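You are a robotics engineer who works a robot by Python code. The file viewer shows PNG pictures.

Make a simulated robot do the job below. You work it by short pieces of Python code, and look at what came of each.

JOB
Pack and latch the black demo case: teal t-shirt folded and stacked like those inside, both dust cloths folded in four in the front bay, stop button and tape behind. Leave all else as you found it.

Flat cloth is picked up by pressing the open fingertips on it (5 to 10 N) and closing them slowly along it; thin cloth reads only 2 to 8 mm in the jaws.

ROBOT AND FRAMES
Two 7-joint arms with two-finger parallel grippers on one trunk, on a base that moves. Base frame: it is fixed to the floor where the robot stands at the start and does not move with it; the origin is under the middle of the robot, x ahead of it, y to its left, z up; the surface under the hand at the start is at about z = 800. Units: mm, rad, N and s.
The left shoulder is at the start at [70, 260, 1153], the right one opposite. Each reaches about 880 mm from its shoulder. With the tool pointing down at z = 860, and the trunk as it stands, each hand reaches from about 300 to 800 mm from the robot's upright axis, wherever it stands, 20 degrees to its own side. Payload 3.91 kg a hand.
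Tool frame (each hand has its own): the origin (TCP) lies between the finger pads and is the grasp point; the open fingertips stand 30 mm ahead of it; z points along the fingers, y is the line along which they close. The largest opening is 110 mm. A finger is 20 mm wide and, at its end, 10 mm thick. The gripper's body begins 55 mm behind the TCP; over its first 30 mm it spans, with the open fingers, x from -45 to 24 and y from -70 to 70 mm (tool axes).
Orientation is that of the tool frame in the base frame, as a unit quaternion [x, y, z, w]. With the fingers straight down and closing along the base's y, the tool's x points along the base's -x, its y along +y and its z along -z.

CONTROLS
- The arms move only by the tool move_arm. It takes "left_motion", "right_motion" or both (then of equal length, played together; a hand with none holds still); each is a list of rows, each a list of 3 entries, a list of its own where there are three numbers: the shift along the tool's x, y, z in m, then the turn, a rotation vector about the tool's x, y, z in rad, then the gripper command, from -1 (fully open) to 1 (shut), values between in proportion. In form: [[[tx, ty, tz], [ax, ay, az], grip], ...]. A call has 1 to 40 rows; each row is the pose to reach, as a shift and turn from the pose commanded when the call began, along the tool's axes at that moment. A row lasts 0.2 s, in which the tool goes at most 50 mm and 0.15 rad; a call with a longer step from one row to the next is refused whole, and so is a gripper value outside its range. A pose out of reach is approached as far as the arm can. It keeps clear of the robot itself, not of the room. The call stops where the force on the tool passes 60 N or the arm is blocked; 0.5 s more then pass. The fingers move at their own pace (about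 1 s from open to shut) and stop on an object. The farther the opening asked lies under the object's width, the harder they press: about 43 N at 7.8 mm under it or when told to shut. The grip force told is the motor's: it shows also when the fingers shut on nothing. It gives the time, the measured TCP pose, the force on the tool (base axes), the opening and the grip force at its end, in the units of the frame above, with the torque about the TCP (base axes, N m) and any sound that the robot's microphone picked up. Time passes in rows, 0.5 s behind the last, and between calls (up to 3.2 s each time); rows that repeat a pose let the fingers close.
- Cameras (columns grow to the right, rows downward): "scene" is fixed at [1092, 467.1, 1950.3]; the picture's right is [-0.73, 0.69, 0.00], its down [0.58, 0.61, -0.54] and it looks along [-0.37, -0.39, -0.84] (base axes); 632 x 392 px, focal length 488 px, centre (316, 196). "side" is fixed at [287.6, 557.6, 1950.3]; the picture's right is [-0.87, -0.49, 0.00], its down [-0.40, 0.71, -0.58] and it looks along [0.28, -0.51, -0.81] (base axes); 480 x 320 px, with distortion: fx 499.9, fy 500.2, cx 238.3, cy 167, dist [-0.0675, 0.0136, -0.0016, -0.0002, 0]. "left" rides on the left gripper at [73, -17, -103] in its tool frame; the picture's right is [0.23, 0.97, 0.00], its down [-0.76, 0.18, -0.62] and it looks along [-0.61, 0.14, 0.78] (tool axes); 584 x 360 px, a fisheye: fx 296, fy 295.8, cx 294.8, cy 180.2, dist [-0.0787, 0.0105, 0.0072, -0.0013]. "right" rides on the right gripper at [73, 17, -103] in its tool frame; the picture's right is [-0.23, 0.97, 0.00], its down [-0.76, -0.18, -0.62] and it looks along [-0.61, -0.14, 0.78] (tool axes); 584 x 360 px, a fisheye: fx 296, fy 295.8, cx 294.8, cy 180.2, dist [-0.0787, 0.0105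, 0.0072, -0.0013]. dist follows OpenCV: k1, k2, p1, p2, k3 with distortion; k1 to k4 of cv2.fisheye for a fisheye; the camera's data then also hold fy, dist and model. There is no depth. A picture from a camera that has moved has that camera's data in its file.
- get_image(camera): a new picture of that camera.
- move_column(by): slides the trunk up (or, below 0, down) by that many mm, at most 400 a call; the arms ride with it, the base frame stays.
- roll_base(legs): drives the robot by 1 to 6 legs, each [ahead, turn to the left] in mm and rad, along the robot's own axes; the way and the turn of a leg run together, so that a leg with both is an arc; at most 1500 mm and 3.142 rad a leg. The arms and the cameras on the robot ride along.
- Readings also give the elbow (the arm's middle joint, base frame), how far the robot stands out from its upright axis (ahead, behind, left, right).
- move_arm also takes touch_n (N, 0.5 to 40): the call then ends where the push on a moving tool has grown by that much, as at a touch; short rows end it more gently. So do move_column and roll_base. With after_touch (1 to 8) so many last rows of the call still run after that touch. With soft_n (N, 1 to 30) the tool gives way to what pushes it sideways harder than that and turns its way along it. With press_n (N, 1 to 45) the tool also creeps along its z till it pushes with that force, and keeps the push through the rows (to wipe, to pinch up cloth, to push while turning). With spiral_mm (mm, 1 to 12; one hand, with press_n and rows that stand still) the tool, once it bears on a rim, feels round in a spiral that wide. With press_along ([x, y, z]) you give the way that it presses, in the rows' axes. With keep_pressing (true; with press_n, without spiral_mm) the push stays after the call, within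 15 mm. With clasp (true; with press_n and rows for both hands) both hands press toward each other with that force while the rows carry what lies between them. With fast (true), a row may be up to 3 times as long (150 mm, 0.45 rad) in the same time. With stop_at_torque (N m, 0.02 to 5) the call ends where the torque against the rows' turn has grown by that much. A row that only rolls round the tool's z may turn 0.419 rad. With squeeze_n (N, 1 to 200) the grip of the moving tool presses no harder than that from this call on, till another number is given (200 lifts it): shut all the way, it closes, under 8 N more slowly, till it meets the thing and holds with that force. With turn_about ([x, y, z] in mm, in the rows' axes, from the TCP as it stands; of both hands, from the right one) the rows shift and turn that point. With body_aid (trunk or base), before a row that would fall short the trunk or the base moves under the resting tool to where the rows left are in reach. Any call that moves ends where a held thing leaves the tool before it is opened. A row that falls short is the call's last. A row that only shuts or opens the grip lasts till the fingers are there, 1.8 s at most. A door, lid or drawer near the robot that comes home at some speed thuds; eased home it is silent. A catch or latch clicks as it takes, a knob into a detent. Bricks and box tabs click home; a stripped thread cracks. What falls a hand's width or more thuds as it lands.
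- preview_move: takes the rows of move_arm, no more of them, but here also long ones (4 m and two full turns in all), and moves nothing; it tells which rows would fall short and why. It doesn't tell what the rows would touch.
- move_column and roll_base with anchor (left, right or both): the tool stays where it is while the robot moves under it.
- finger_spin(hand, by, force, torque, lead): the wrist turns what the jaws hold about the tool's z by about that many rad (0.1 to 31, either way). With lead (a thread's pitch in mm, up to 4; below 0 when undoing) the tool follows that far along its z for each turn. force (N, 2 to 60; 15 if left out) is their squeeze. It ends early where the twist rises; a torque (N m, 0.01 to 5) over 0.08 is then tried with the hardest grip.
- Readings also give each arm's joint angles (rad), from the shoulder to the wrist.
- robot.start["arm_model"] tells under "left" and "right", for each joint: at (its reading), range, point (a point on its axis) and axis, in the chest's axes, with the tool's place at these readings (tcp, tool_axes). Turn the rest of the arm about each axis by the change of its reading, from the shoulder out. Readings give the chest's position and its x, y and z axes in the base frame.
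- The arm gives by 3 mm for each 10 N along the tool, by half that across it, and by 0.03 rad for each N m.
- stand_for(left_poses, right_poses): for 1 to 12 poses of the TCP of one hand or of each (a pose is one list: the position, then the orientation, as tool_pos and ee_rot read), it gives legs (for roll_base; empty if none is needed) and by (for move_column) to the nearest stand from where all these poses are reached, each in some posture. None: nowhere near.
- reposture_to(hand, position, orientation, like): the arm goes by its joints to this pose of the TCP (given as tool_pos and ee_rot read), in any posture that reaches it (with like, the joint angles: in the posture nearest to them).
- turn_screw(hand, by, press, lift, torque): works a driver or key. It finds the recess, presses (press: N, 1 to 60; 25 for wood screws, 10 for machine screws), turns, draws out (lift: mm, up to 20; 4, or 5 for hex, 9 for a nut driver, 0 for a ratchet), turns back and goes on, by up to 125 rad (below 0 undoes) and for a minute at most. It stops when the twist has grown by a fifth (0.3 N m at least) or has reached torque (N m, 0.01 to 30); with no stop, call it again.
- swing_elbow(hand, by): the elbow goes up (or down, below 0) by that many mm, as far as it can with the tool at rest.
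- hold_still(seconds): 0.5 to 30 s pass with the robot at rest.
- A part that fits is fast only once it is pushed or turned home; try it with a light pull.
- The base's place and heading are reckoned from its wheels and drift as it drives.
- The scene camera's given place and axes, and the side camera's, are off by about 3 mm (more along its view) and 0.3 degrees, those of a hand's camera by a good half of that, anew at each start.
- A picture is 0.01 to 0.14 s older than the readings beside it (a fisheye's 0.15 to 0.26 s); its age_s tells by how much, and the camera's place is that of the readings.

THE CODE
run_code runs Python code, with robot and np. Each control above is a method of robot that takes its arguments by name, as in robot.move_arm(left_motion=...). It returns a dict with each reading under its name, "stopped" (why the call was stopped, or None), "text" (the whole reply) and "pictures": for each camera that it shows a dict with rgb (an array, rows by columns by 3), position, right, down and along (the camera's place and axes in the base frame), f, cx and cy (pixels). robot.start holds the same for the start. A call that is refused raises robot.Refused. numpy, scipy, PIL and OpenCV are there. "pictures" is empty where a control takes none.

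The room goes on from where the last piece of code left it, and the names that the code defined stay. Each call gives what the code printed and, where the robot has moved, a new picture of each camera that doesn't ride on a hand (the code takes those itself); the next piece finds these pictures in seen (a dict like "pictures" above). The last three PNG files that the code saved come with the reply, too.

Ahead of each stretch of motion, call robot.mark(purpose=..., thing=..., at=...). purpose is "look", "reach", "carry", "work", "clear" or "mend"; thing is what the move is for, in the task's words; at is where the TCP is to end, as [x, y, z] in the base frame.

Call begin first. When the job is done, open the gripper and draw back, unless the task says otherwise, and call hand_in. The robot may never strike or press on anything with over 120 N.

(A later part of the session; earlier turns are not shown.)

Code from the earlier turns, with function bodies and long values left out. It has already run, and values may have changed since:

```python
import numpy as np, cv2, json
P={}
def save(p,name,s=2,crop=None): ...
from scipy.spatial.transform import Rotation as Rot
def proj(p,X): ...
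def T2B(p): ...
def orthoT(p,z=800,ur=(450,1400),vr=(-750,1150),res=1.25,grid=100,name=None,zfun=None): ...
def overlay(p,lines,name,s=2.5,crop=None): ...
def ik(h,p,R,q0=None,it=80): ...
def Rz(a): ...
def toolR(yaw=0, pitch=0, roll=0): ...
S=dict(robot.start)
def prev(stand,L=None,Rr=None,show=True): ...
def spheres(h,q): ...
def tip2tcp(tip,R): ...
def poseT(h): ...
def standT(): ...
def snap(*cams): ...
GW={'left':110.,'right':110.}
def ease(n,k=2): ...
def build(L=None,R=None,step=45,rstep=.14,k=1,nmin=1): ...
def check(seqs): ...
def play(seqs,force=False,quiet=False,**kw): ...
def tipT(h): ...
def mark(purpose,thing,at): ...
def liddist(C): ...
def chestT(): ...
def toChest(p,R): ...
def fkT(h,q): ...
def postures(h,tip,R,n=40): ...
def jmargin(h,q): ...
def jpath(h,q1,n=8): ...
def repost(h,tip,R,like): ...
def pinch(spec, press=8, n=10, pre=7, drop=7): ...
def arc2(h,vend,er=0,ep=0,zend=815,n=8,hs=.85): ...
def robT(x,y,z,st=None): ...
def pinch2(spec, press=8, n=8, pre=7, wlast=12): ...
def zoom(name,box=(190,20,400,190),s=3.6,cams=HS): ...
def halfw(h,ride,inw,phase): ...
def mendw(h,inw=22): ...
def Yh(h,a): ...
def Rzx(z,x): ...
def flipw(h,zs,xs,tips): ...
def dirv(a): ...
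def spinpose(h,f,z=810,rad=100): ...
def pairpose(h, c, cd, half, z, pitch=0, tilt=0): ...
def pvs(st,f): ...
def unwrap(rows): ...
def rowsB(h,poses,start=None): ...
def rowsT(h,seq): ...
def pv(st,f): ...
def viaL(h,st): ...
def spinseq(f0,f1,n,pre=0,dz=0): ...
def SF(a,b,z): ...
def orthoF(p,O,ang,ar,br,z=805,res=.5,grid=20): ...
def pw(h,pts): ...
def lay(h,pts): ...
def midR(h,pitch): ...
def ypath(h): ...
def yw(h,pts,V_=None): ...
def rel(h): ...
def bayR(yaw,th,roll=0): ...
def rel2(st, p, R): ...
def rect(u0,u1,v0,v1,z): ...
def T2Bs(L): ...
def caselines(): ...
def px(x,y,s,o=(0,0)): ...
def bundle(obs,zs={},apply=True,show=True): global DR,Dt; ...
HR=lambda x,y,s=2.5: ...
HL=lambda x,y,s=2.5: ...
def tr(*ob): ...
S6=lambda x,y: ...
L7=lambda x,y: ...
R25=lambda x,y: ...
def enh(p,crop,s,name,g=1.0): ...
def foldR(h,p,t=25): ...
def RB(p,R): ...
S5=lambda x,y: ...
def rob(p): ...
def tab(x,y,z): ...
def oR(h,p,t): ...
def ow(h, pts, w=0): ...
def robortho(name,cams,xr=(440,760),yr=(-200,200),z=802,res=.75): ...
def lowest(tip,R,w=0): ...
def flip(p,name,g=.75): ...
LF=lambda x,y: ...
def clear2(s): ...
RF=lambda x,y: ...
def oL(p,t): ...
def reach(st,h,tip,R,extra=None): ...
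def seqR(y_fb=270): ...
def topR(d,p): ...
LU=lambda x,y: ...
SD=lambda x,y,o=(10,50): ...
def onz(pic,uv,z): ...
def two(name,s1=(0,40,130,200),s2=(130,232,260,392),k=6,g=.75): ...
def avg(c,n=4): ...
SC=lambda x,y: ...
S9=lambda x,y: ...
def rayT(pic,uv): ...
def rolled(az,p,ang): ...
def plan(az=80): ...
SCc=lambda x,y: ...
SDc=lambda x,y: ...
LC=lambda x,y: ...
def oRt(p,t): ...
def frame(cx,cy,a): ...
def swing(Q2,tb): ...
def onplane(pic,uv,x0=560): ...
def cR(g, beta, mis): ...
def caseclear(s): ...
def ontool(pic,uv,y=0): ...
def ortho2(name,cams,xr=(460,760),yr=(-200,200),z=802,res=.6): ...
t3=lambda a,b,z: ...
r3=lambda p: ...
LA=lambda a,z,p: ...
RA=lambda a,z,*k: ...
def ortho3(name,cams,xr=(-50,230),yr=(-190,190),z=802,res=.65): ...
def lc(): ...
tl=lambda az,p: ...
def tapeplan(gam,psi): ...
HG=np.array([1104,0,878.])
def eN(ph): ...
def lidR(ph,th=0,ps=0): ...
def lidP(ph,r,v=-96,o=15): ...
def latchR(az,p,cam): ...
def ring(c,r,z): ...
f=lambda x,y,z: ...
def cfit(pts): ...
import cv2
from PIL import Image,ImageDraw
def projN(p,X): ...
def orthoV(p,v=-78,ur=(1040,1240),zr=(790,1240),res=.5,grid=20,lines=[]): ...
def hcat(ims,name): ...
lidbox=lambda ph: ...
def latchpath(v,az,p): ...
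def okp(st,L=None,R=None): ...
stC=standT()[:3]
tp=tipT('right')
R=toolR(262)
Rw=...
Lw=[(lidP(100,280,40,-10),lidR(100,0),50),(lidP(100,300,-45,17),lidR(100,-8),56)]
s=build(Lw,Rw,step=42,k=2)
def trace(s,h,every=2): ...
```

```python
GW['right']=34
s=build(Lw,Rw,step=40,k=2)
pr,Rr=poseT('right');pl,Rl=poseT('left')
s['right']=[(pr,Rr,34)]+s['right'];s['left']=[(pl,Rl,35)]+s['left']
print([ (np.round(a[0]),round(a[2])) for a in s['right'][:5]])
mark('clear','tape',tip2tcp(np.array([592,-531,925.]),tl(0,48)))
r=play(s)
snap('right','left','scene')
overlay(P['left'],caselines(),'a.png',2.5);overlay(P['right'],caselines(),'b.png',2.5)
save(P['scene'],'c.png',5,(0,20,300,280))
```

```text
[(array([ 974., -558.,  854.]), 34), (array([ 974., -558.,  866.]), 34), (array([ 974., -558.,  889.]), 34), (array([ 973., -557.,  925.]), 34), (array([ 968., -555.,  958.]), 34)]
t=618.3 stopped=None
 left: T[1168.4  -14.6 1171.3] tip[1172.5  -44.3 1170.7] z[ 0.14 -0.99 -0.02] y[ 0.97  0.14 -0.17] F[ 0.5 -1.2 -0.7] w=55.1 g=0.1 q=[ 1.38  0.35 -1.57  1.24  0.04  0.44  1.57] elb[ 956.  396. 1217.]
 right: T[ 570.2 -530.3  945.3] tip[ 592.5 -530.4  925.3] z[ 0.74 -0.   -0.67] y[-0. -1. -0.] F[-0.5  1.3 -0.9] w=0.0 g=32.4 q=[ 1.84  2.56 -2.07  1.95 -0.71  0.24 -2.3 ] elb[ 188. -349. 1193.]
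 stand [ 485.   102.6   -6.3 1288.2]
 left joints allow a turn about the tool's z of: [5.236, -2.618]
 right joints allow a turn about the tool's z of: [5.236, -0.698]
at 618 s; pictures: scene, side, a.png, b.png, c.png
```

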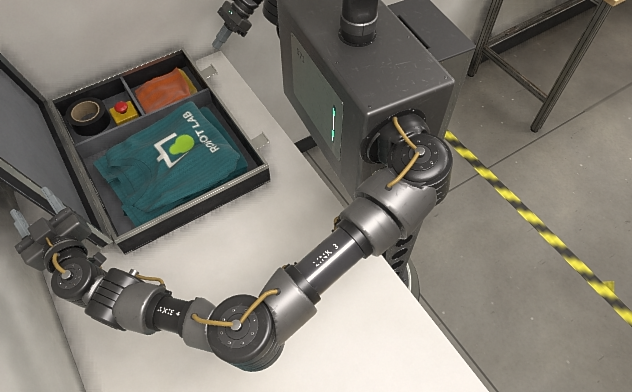

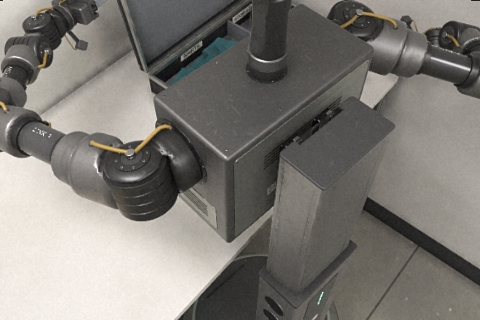

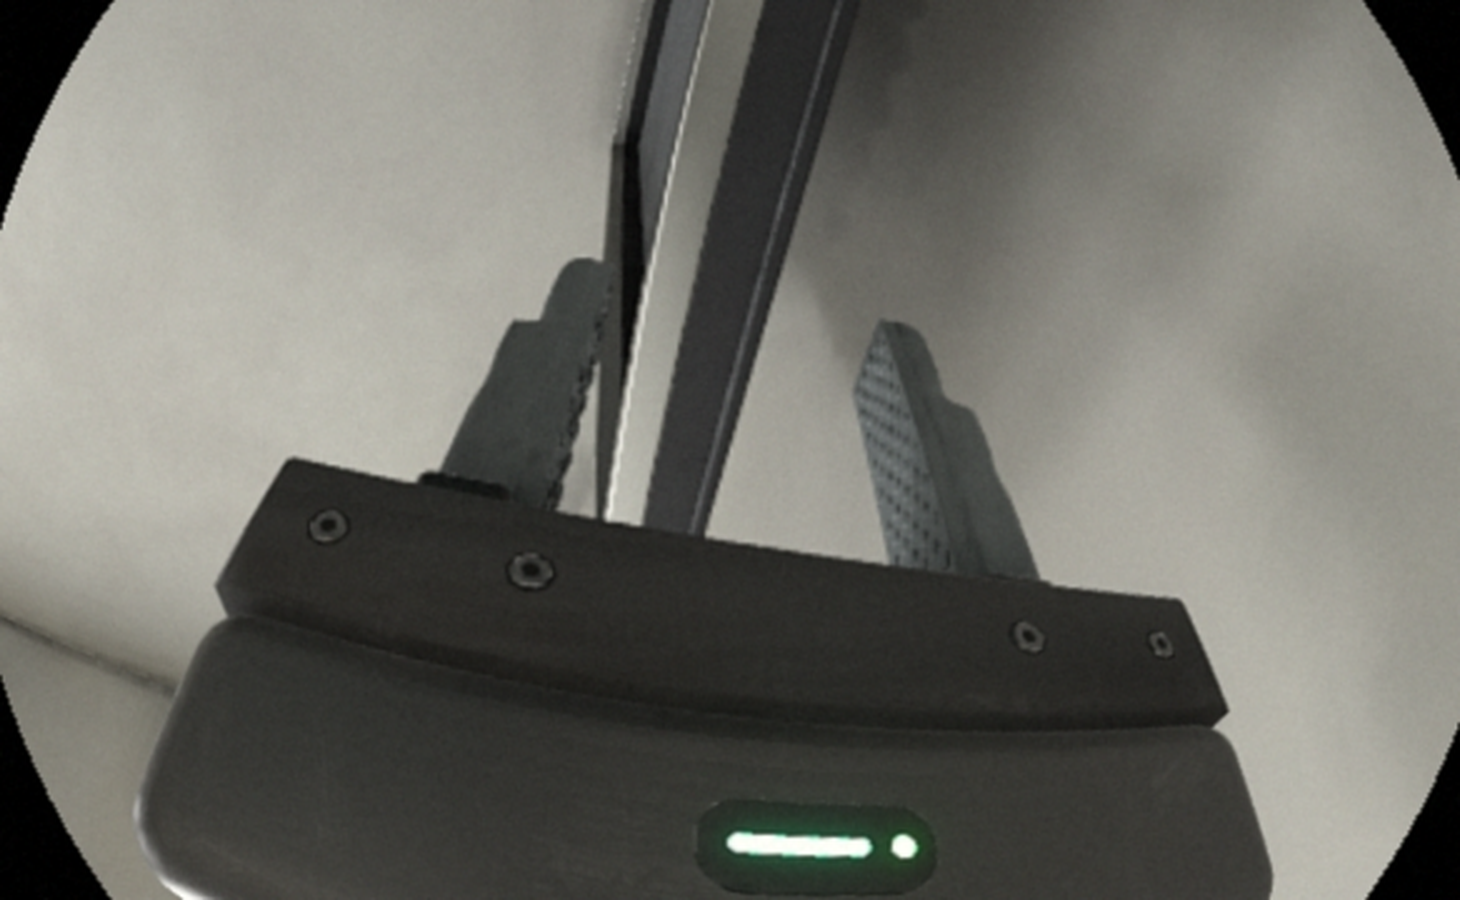

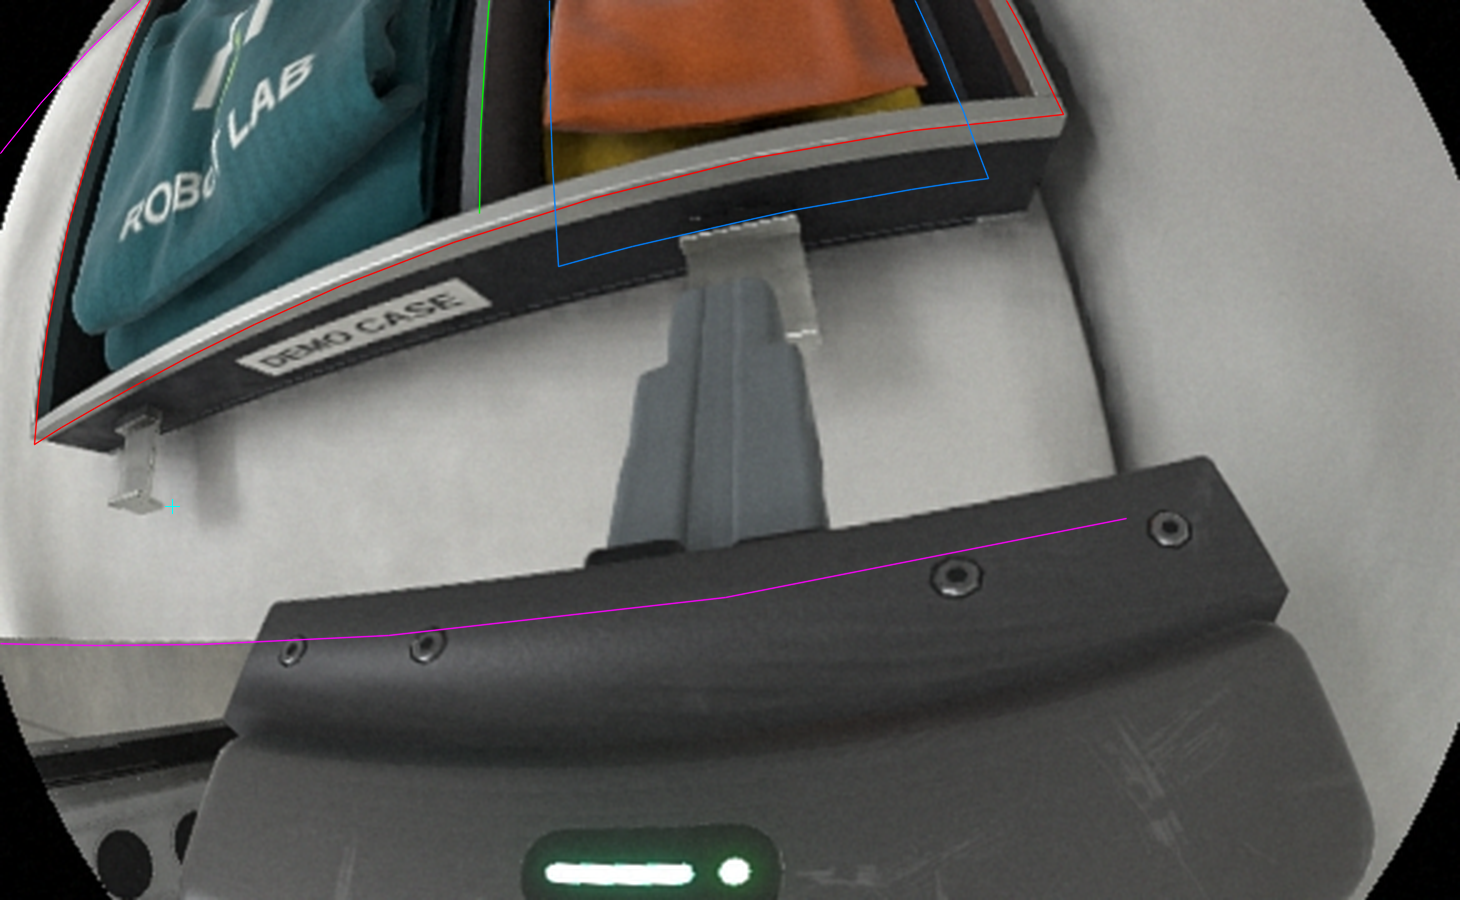

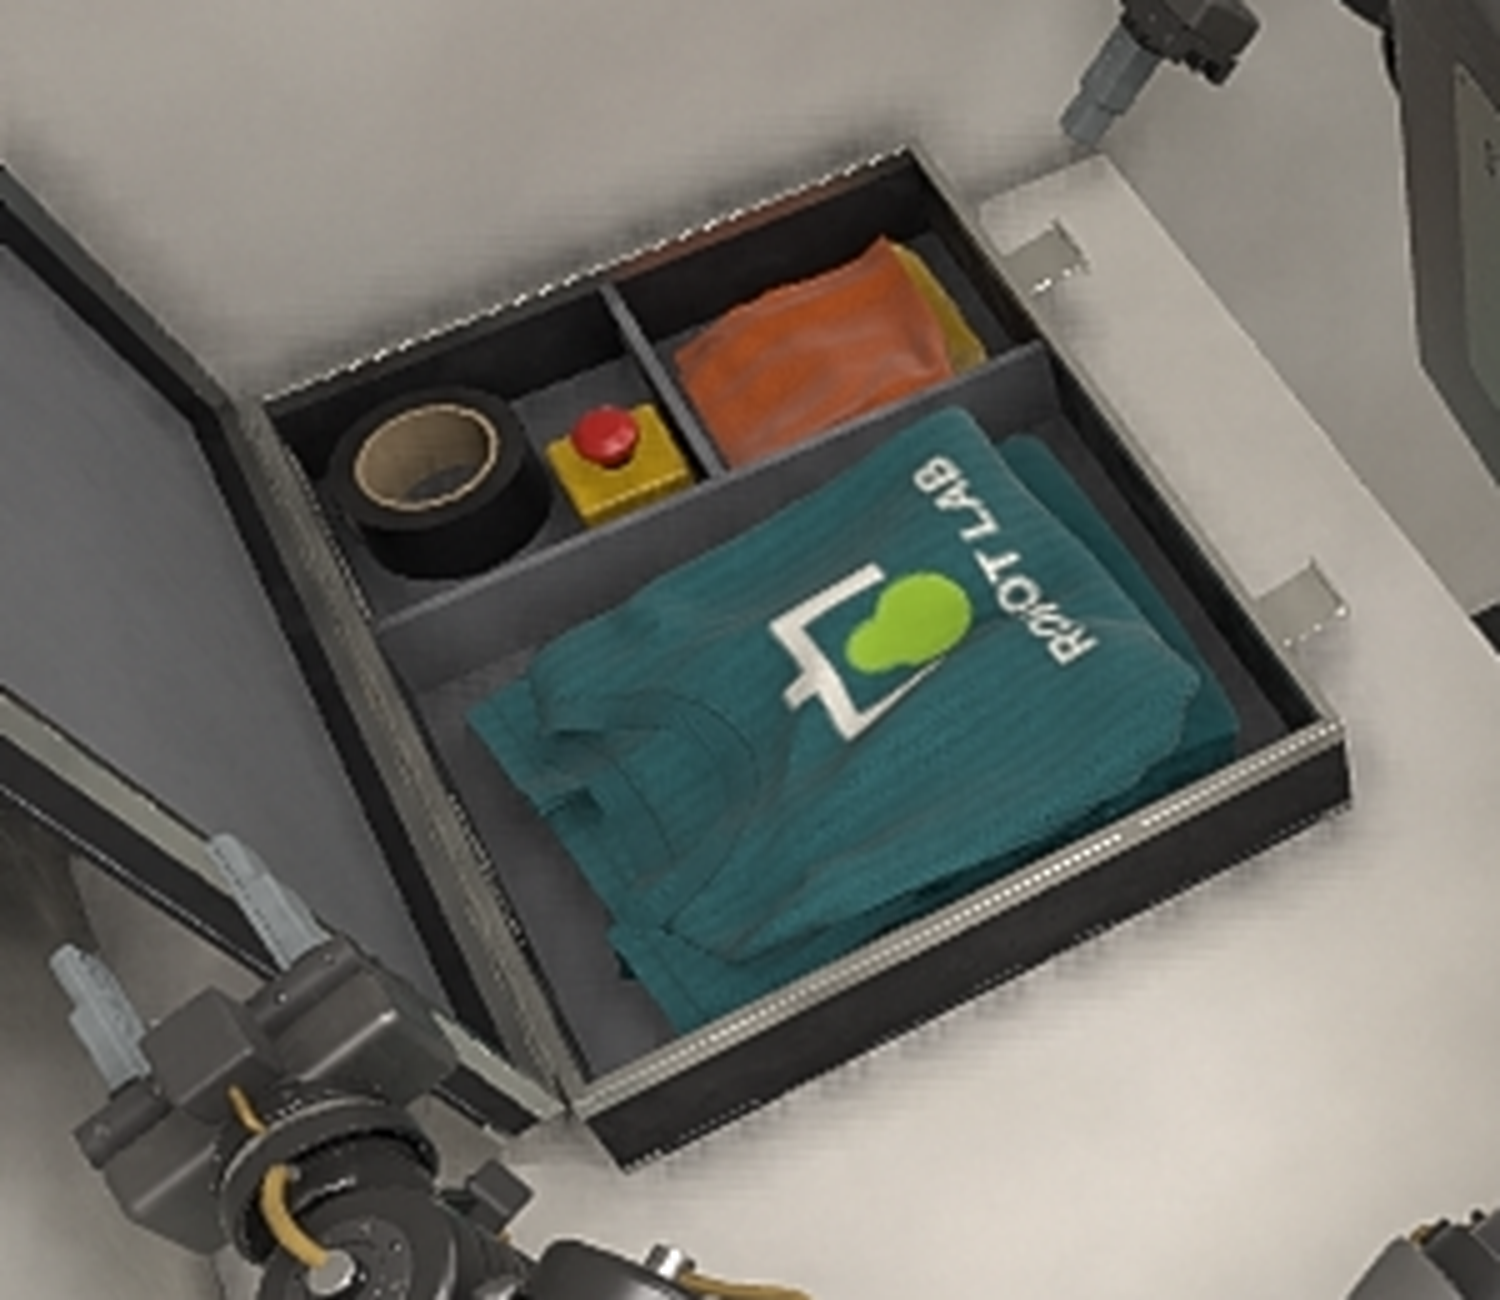

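```python
PS_open=P['scene'];PR_open=P['right'];PL_pre=P['left']
orthoT(P['scene'],z=868,ur=(600,1140),vr=(-670,-40),res=.5,grid=50,name='a.png')
hcat([orthoV(P['left'],ur=(1120,1230),zr=(1120,1340),res=.2,grid=10,lines=lidbox(100))],'b.png')
orthoT(P['right'],z=850,ur=(580,700),vr=(-600,-130),res=.25,grid=20,name='c.png')
```

```text
at 618 s; pictures: a.png, b.png, c.png
```

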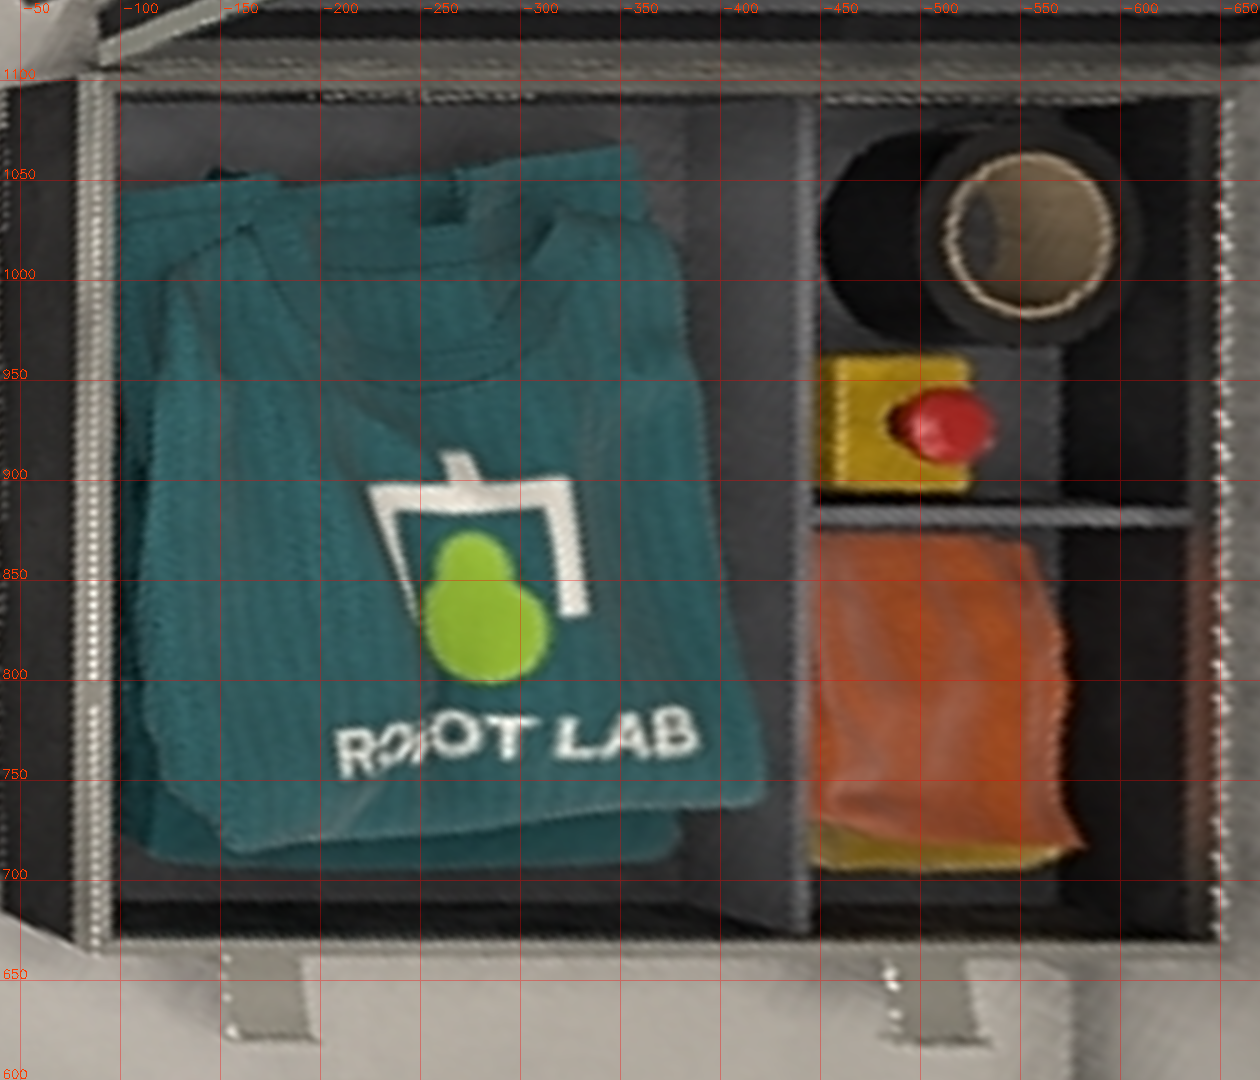

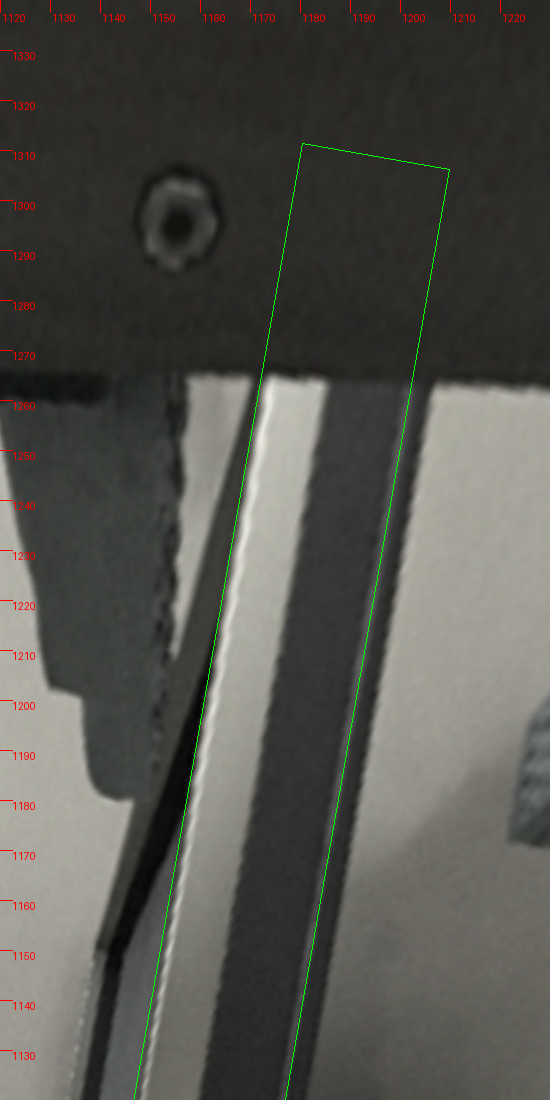

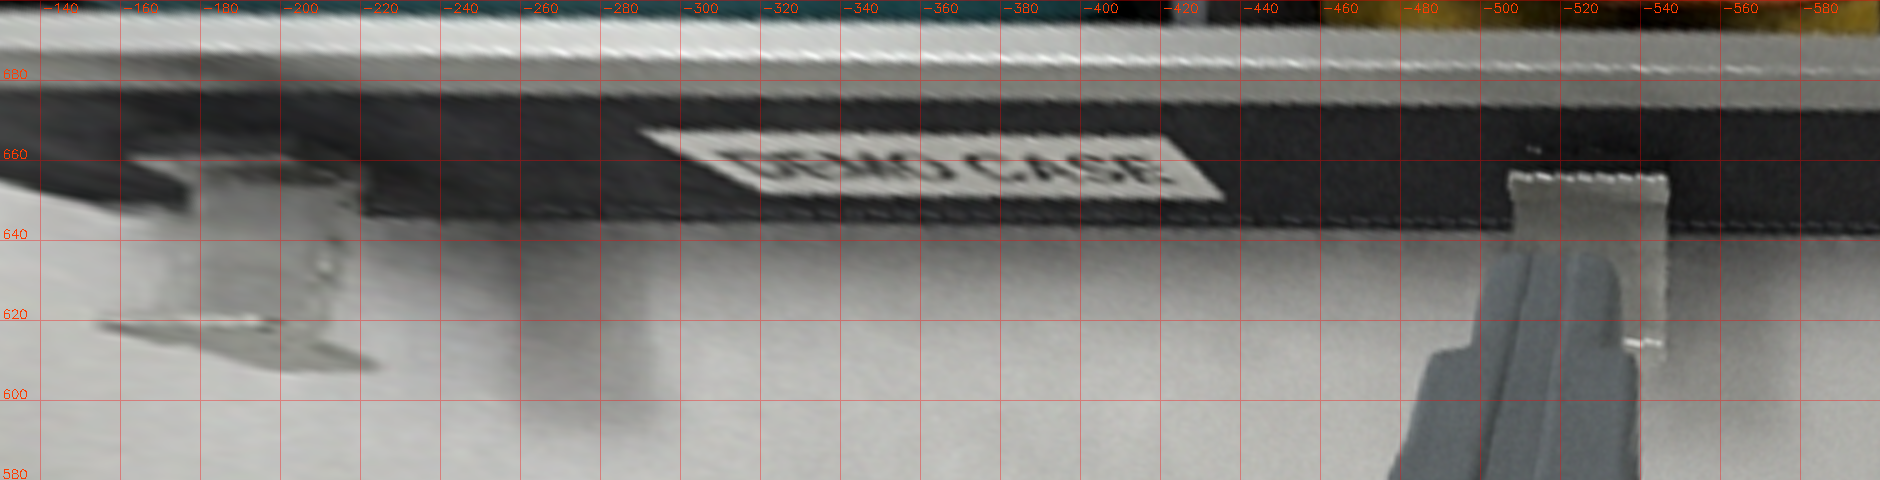

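```python
VE=-78.;HG=np.array([1104.,0,879.])
def lidpose(ph,th,w,de=18,r=300,ve=None):
    R=lidR(ph,th);e,n=eN(ph);z=R[:,2];y=R[:,1]*np.sign(R[:,1]@n)
    tip=lidP(ph,r,VE if ve is None else ve,0)+de*z+w/2*y
    return (tip-30*z,R,w)
thf=lambda ph:np.interp(ph,[5,12,25,45,70,85,99],[45,44,33,16,2,-3,-6])
wf=lambda ph:np.interp(ph,[5,15,25,45,70,99],[78,76,68,54,44,44])
arc=lambda phs:[lidpose(ph,thf(ph),wf(ph)) for ph in phs]
p99=lidpose(99,-6,44)
sA=build([(p99[0]+30*p99[1][:,2]+[0,20,0]-p99[1][:,1]*0,p99[1],52),(p99[0]+30*p99[1][:,2],p99[1],46)],None,step=14,k=2)
sB={'left':arc(np.linspace(99,87,9)[1:])}
t=ease(22,2);sC={'left':arc(87+(6-87)*np.array(t))}
al={'left':sA['left']+sB['left']+sC['left']}
print(len(al['left']),check(al),clear2(al),caseclear(sC))
for a,b in zip(sC['left'],sC['left'][1:]):print(round(np.linalg.norm(a[0]-b[0])),round(Rot.from_matrix(a[1].T@b[1]).magnitude(),2),end='; ')
trace(al,'left',4)
# the right arm against the lid's sweep
st=standT();C,rr=spheres('right',np.array(S['right_joint angles']));C=C@Rz(np.radians(st[2])).T+[st[0],st[1],st[3]]
print((np.hypot(C[:,0]-1104,C[:,2]-879)-rr).round())
```

```text
36 every row is in reach {'arms': 424, 'lid': -23, 'wallR': 40, 'wallB': 51, 'ik': 0} (32, 139)
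14 0.05; 21 0.07; 21 0.07; 21 0.07; 20 0.08; 20 0.08; 20 0.08; 20 0.08; 20 0.08; 20 0.08; 20 0.09; 20 0.09; 20 0.09; 20 0.09; 21 0.09; 21 0.09; 21 0.09; 21 0.09; 22 0.08; 14 0.05; 7 0.02; 0 [1169.  -19. 1171.] 55 [ 1.38  0.34 -1.57  1.22  0.03  0.45  1.57] 13 613.0 [1169.  -19. 1172.] elb [ 957.  410. 1246.]
4 [1171.  -60. 1172.] 47 [ 1.38  0.23 -1.58  1.09  0.04  0.49  1.56] 13 572.0 [1171.  -60. 1172.] elb [ 961.  366. 1246.]
8 [1148.  -64. 1176.] 44 [ 1.39  0.26 -1.6   1.2   0.06  0.43  1.49] 13 568.0 [1148.  -64. 1176.] elb [ 961.  377. 1248.]
12 [1117.  -65. 1179.] 44 [ 1.39  0.3  -1.63  1.33  0.1   0.36  1.4 ] 13 567.0 [1117.  -65. 1179.] elb [ 960.  391. 1251.]
16 [1068.  -66. 1178.] 44 [ 1.41  0.34 -1.69  1.51  0.14  0.27  1.23] 13 566.0 [1068.  -66. 1178.] elb [ 959.  406. 1254.]
20 [ 988.  -69. 1157.] 47 [ 1.44  0.36 -1.8   1.72  0.17  0.19  0.92] 13 563.0 [ 988.  -69. 1157.] elb [ 959.  411. 1263.]
24 [ 918.  -73. 1117.] 53 [ 1.49  0.32 -1.92  1.86  0.13  0.1   0.63] 13 559.0 [ 918.  -73. 1117.] elb [ 961.  395. 1275.]
28 [ 862.  -83. 1060.] 64 [ 1.56  0.2  -2.03  1.92  0.01 -0.03  0.42] 13 549.0 [ 862.  -83. 1060.] elb [ 964.  347. 1298.]
32 [822. -95. 987.] 76 [ 1.6  -0.01 -2.14  1.93 -0.15 -0.26  0.34] 13 537.0 [822. -95. 987.] elb [ 953.  267. 1309.]
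35 [809. -97. 946.] 78 [ 1.56 -0.09 -2.2   1.92 -0.17 -0.43  0.26] 13 535.0 [809. -97. 946.] elb [ 945.  236. 1289.]
[761. 801. 844. 894. 875. 839. 781. 714. 653. 614. 571. 571. 573. 513.]
at 618 s; pictures: scene, side
```

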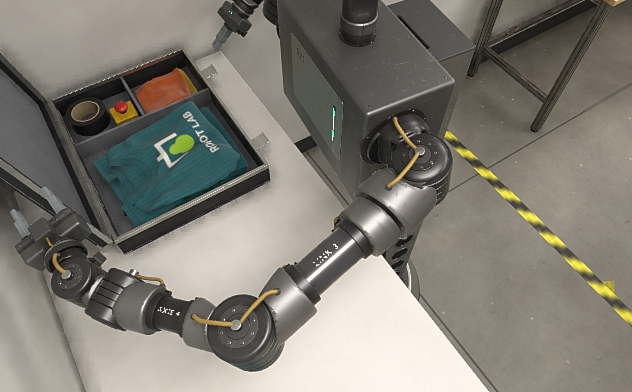

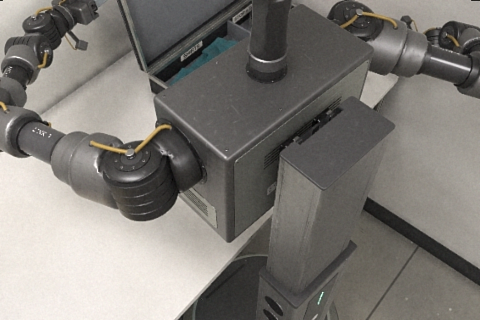

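```python
mark('reach','case lid',p99[0])
r=play(sA,quiet=True)
mark('work','case lid',sC['left'][-1][0])
r=play(sB,touch_n=18)
snap('left');save(P['left'],'a.png',2)
```

```text
t=623.5 stopped=None
 left: T[1110.5  -64.  1180.1] tip[1112.4  -94.  1180.1] z[ 0.06 -1.   -0.  ] y[1.   0.06 0.05] F[ 3.2 -0.5 -0.4] w=44.3 g=1.2 q=[ 1.4   0.31 -1.64  1.37  0.1   0.34  1.37] elb[ 958.  378. 1222.]
 right: T[ 570.6 -530.1  945.5] tip[ 593.  -530.2  925.5] z[ 0.74 -0.   -0.67] y[-0.01 -1.   -0.  ] F[-0.6  1.3 -0.9] w=0.0 g=32.7 q=[ 1.84  2.56 -2.06  1.95 -0.71  0.24 -2.3 ] elb[ 188. -349. 1193.]
 stand [ 485.5  102.8   -6.3 1287.4]
 left joints allow a turn about the tool's z of: [4.887, -2.618]
at 624 s; pictures: scene, side, a.png
```

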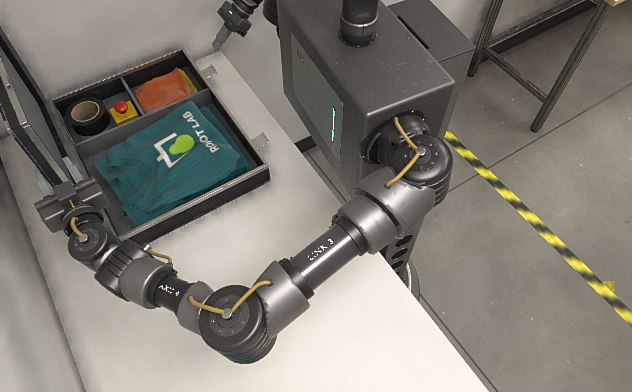

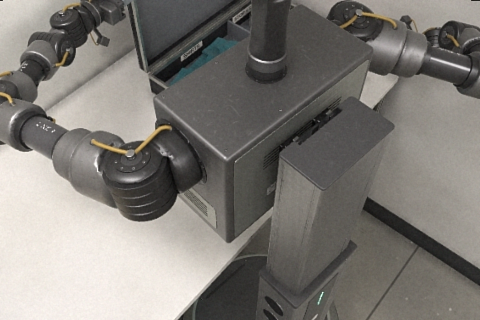

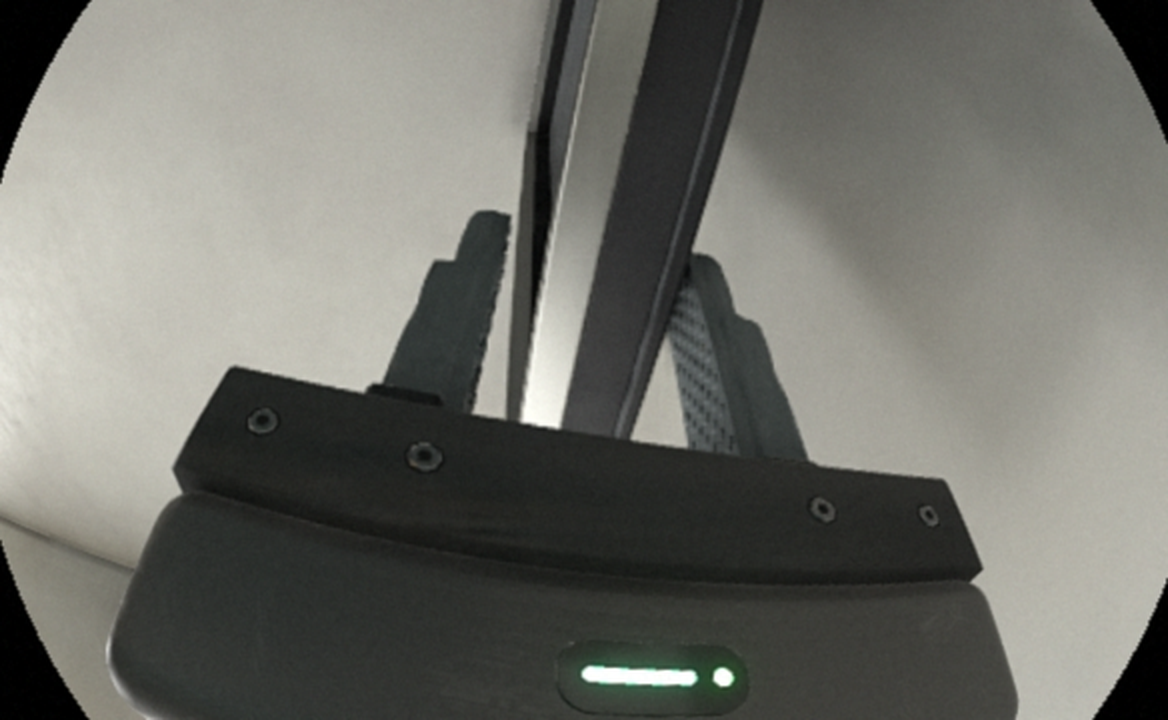

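```python
def fingerlines(h='left'):
    p,R=poseT(h);w=S[h+'_width'];out=[]
    for sg in(-1,1):
        out.append([p+R@np.array([x,sg*w/2,z]) for x,z in((10,-10),(10,30),(-10,30),(-10,-10))])
    return out
def lidedges(ph,v=-78,os=(0,12,30,33),rs=(200,440)):
    return [[lidP(ph,r,v,o) for r in np.linspace(*rs,25)] for o in os]
def ov(p,lines,name,s=3,crop=None,cols=('red','lime','cyan','yellow','magenta','orange','white','blue')):
    im=Image.fromarray(np.asarray(p['rgb']).astype(np.uint8));crop=crop or (0,0,im.width,im.height)
    im=im.crop(crop).resize((int((crop[2]-crop[0])*s),int((crop[3]-crop[1])*s)),Image.BICUBIC);d=ImageDraw.Draw(im)
    for i,L in enumerate(lines):
        d.line([tuple((np.array(proj(p,T2B(np.array(x,float))))+.5-crop[:2])*s) for x in L],fill=cols[i%len(cols)])
    im.save(name)
ov(P['left'],lidedges(89.1)+fingerlines(),'a.png',5,(170,0,430,240))
```

```text
at 624 s; pictures: a.png
```

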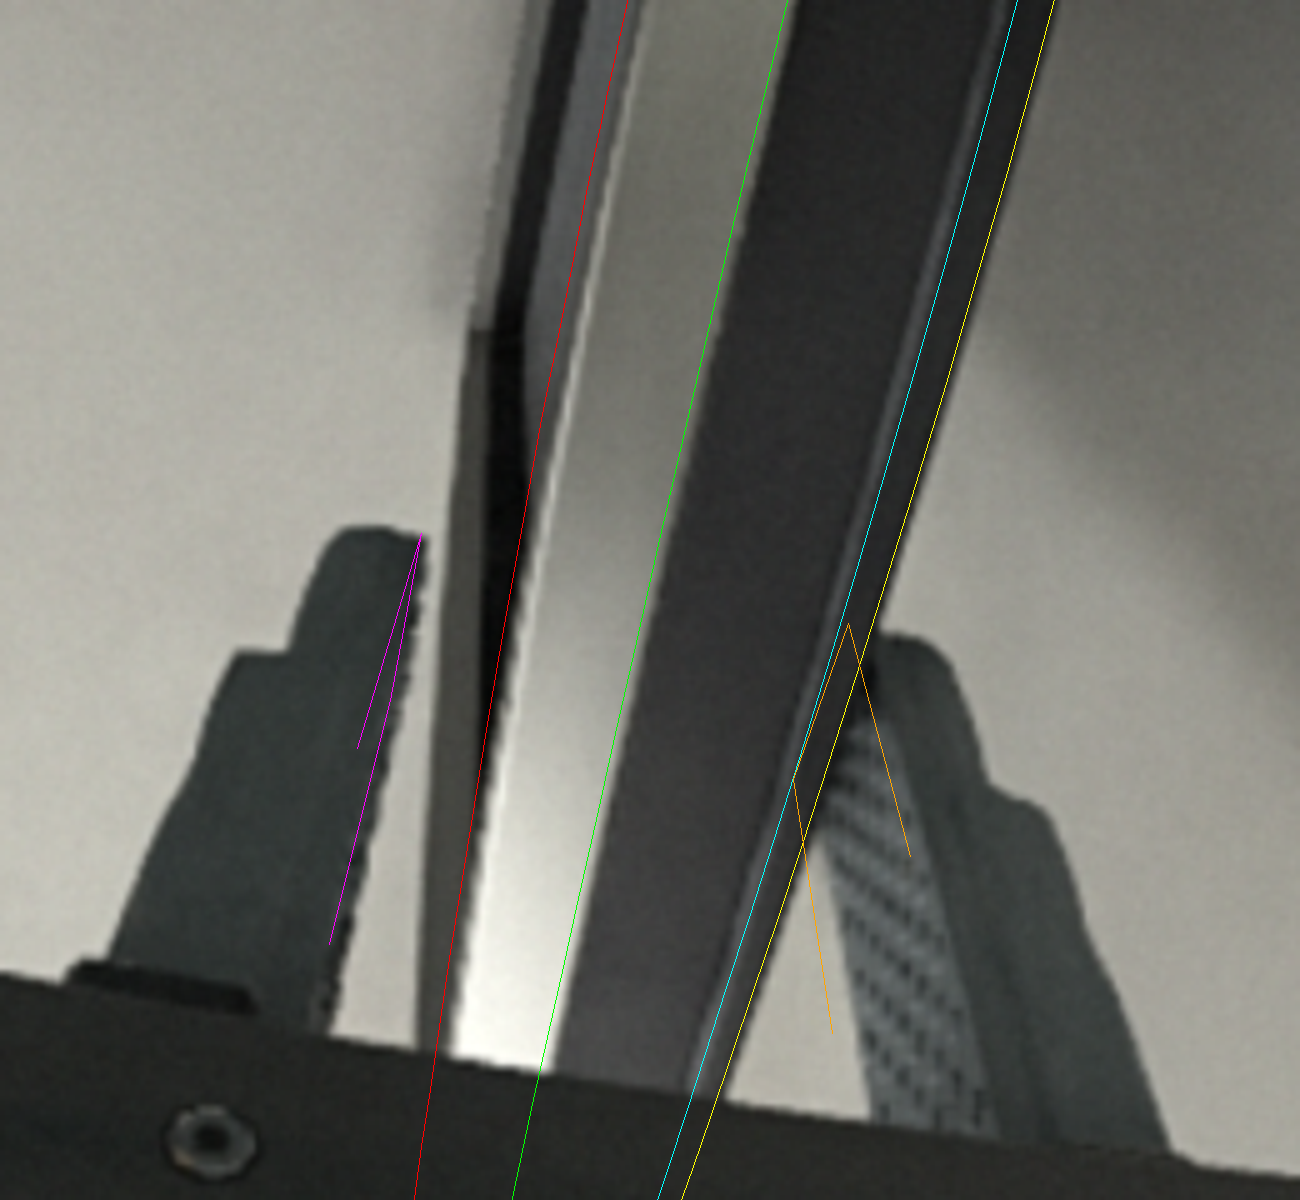

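```python
phs=87+(6-87)*np.array(ease(22,2))
sC={'left':[lidpose(ph,thf(ph),wf(ph),de=np.interp(ph,[6,20,75,87],[18,22,22,18])) for ph in phs]}
r=play(sC)
snap('left','right','scene');ov(P['left'],lidedges(6,rs=(100,440))+fingerlines()+lidedges(0,os=(0,),rs=(100,440)),'a.png',2.5)
save(P['right'],'b.png',2.5);save(P['scene'],'c.png',5,(30,20,330,280))
```

```text
t=628.4 stopped=None
 left: T[808.4 -94.9 943.6] tip[ 806.1 -116.1  922.5] z[-0.08 -0.71 -0.7 ] y[ 0.06 -0.71  0.71] F[-0.1  2.7 -6.5] w=78.3 g=3.3 q=[ 1.54 -0.08 -2.19  1.92 -0.18 -0.43  0.24] elb[ 947.  236. 1260.]
 right: T[ 570.7 -529.9  945.7] tip[ 593.  -529.9  925.7] z[ 0.74 -0.   -0.67] y[-0. -1. -0.] F[-0.2  1.6 -0.6] w=0.0 g=33.1 q=[ 1.84  2.56 -2.07  1.95 -0.71  0.24 -2.3 ] elb[ 188. -349. 1194.]
 stand [ 485.5  103.    -6.3 1289.5]
 left joints allow a turn about the tool's z of: [3.316, -3.142]
at 628 s; pictures: scene, side, a.png, b.png, c.png
```

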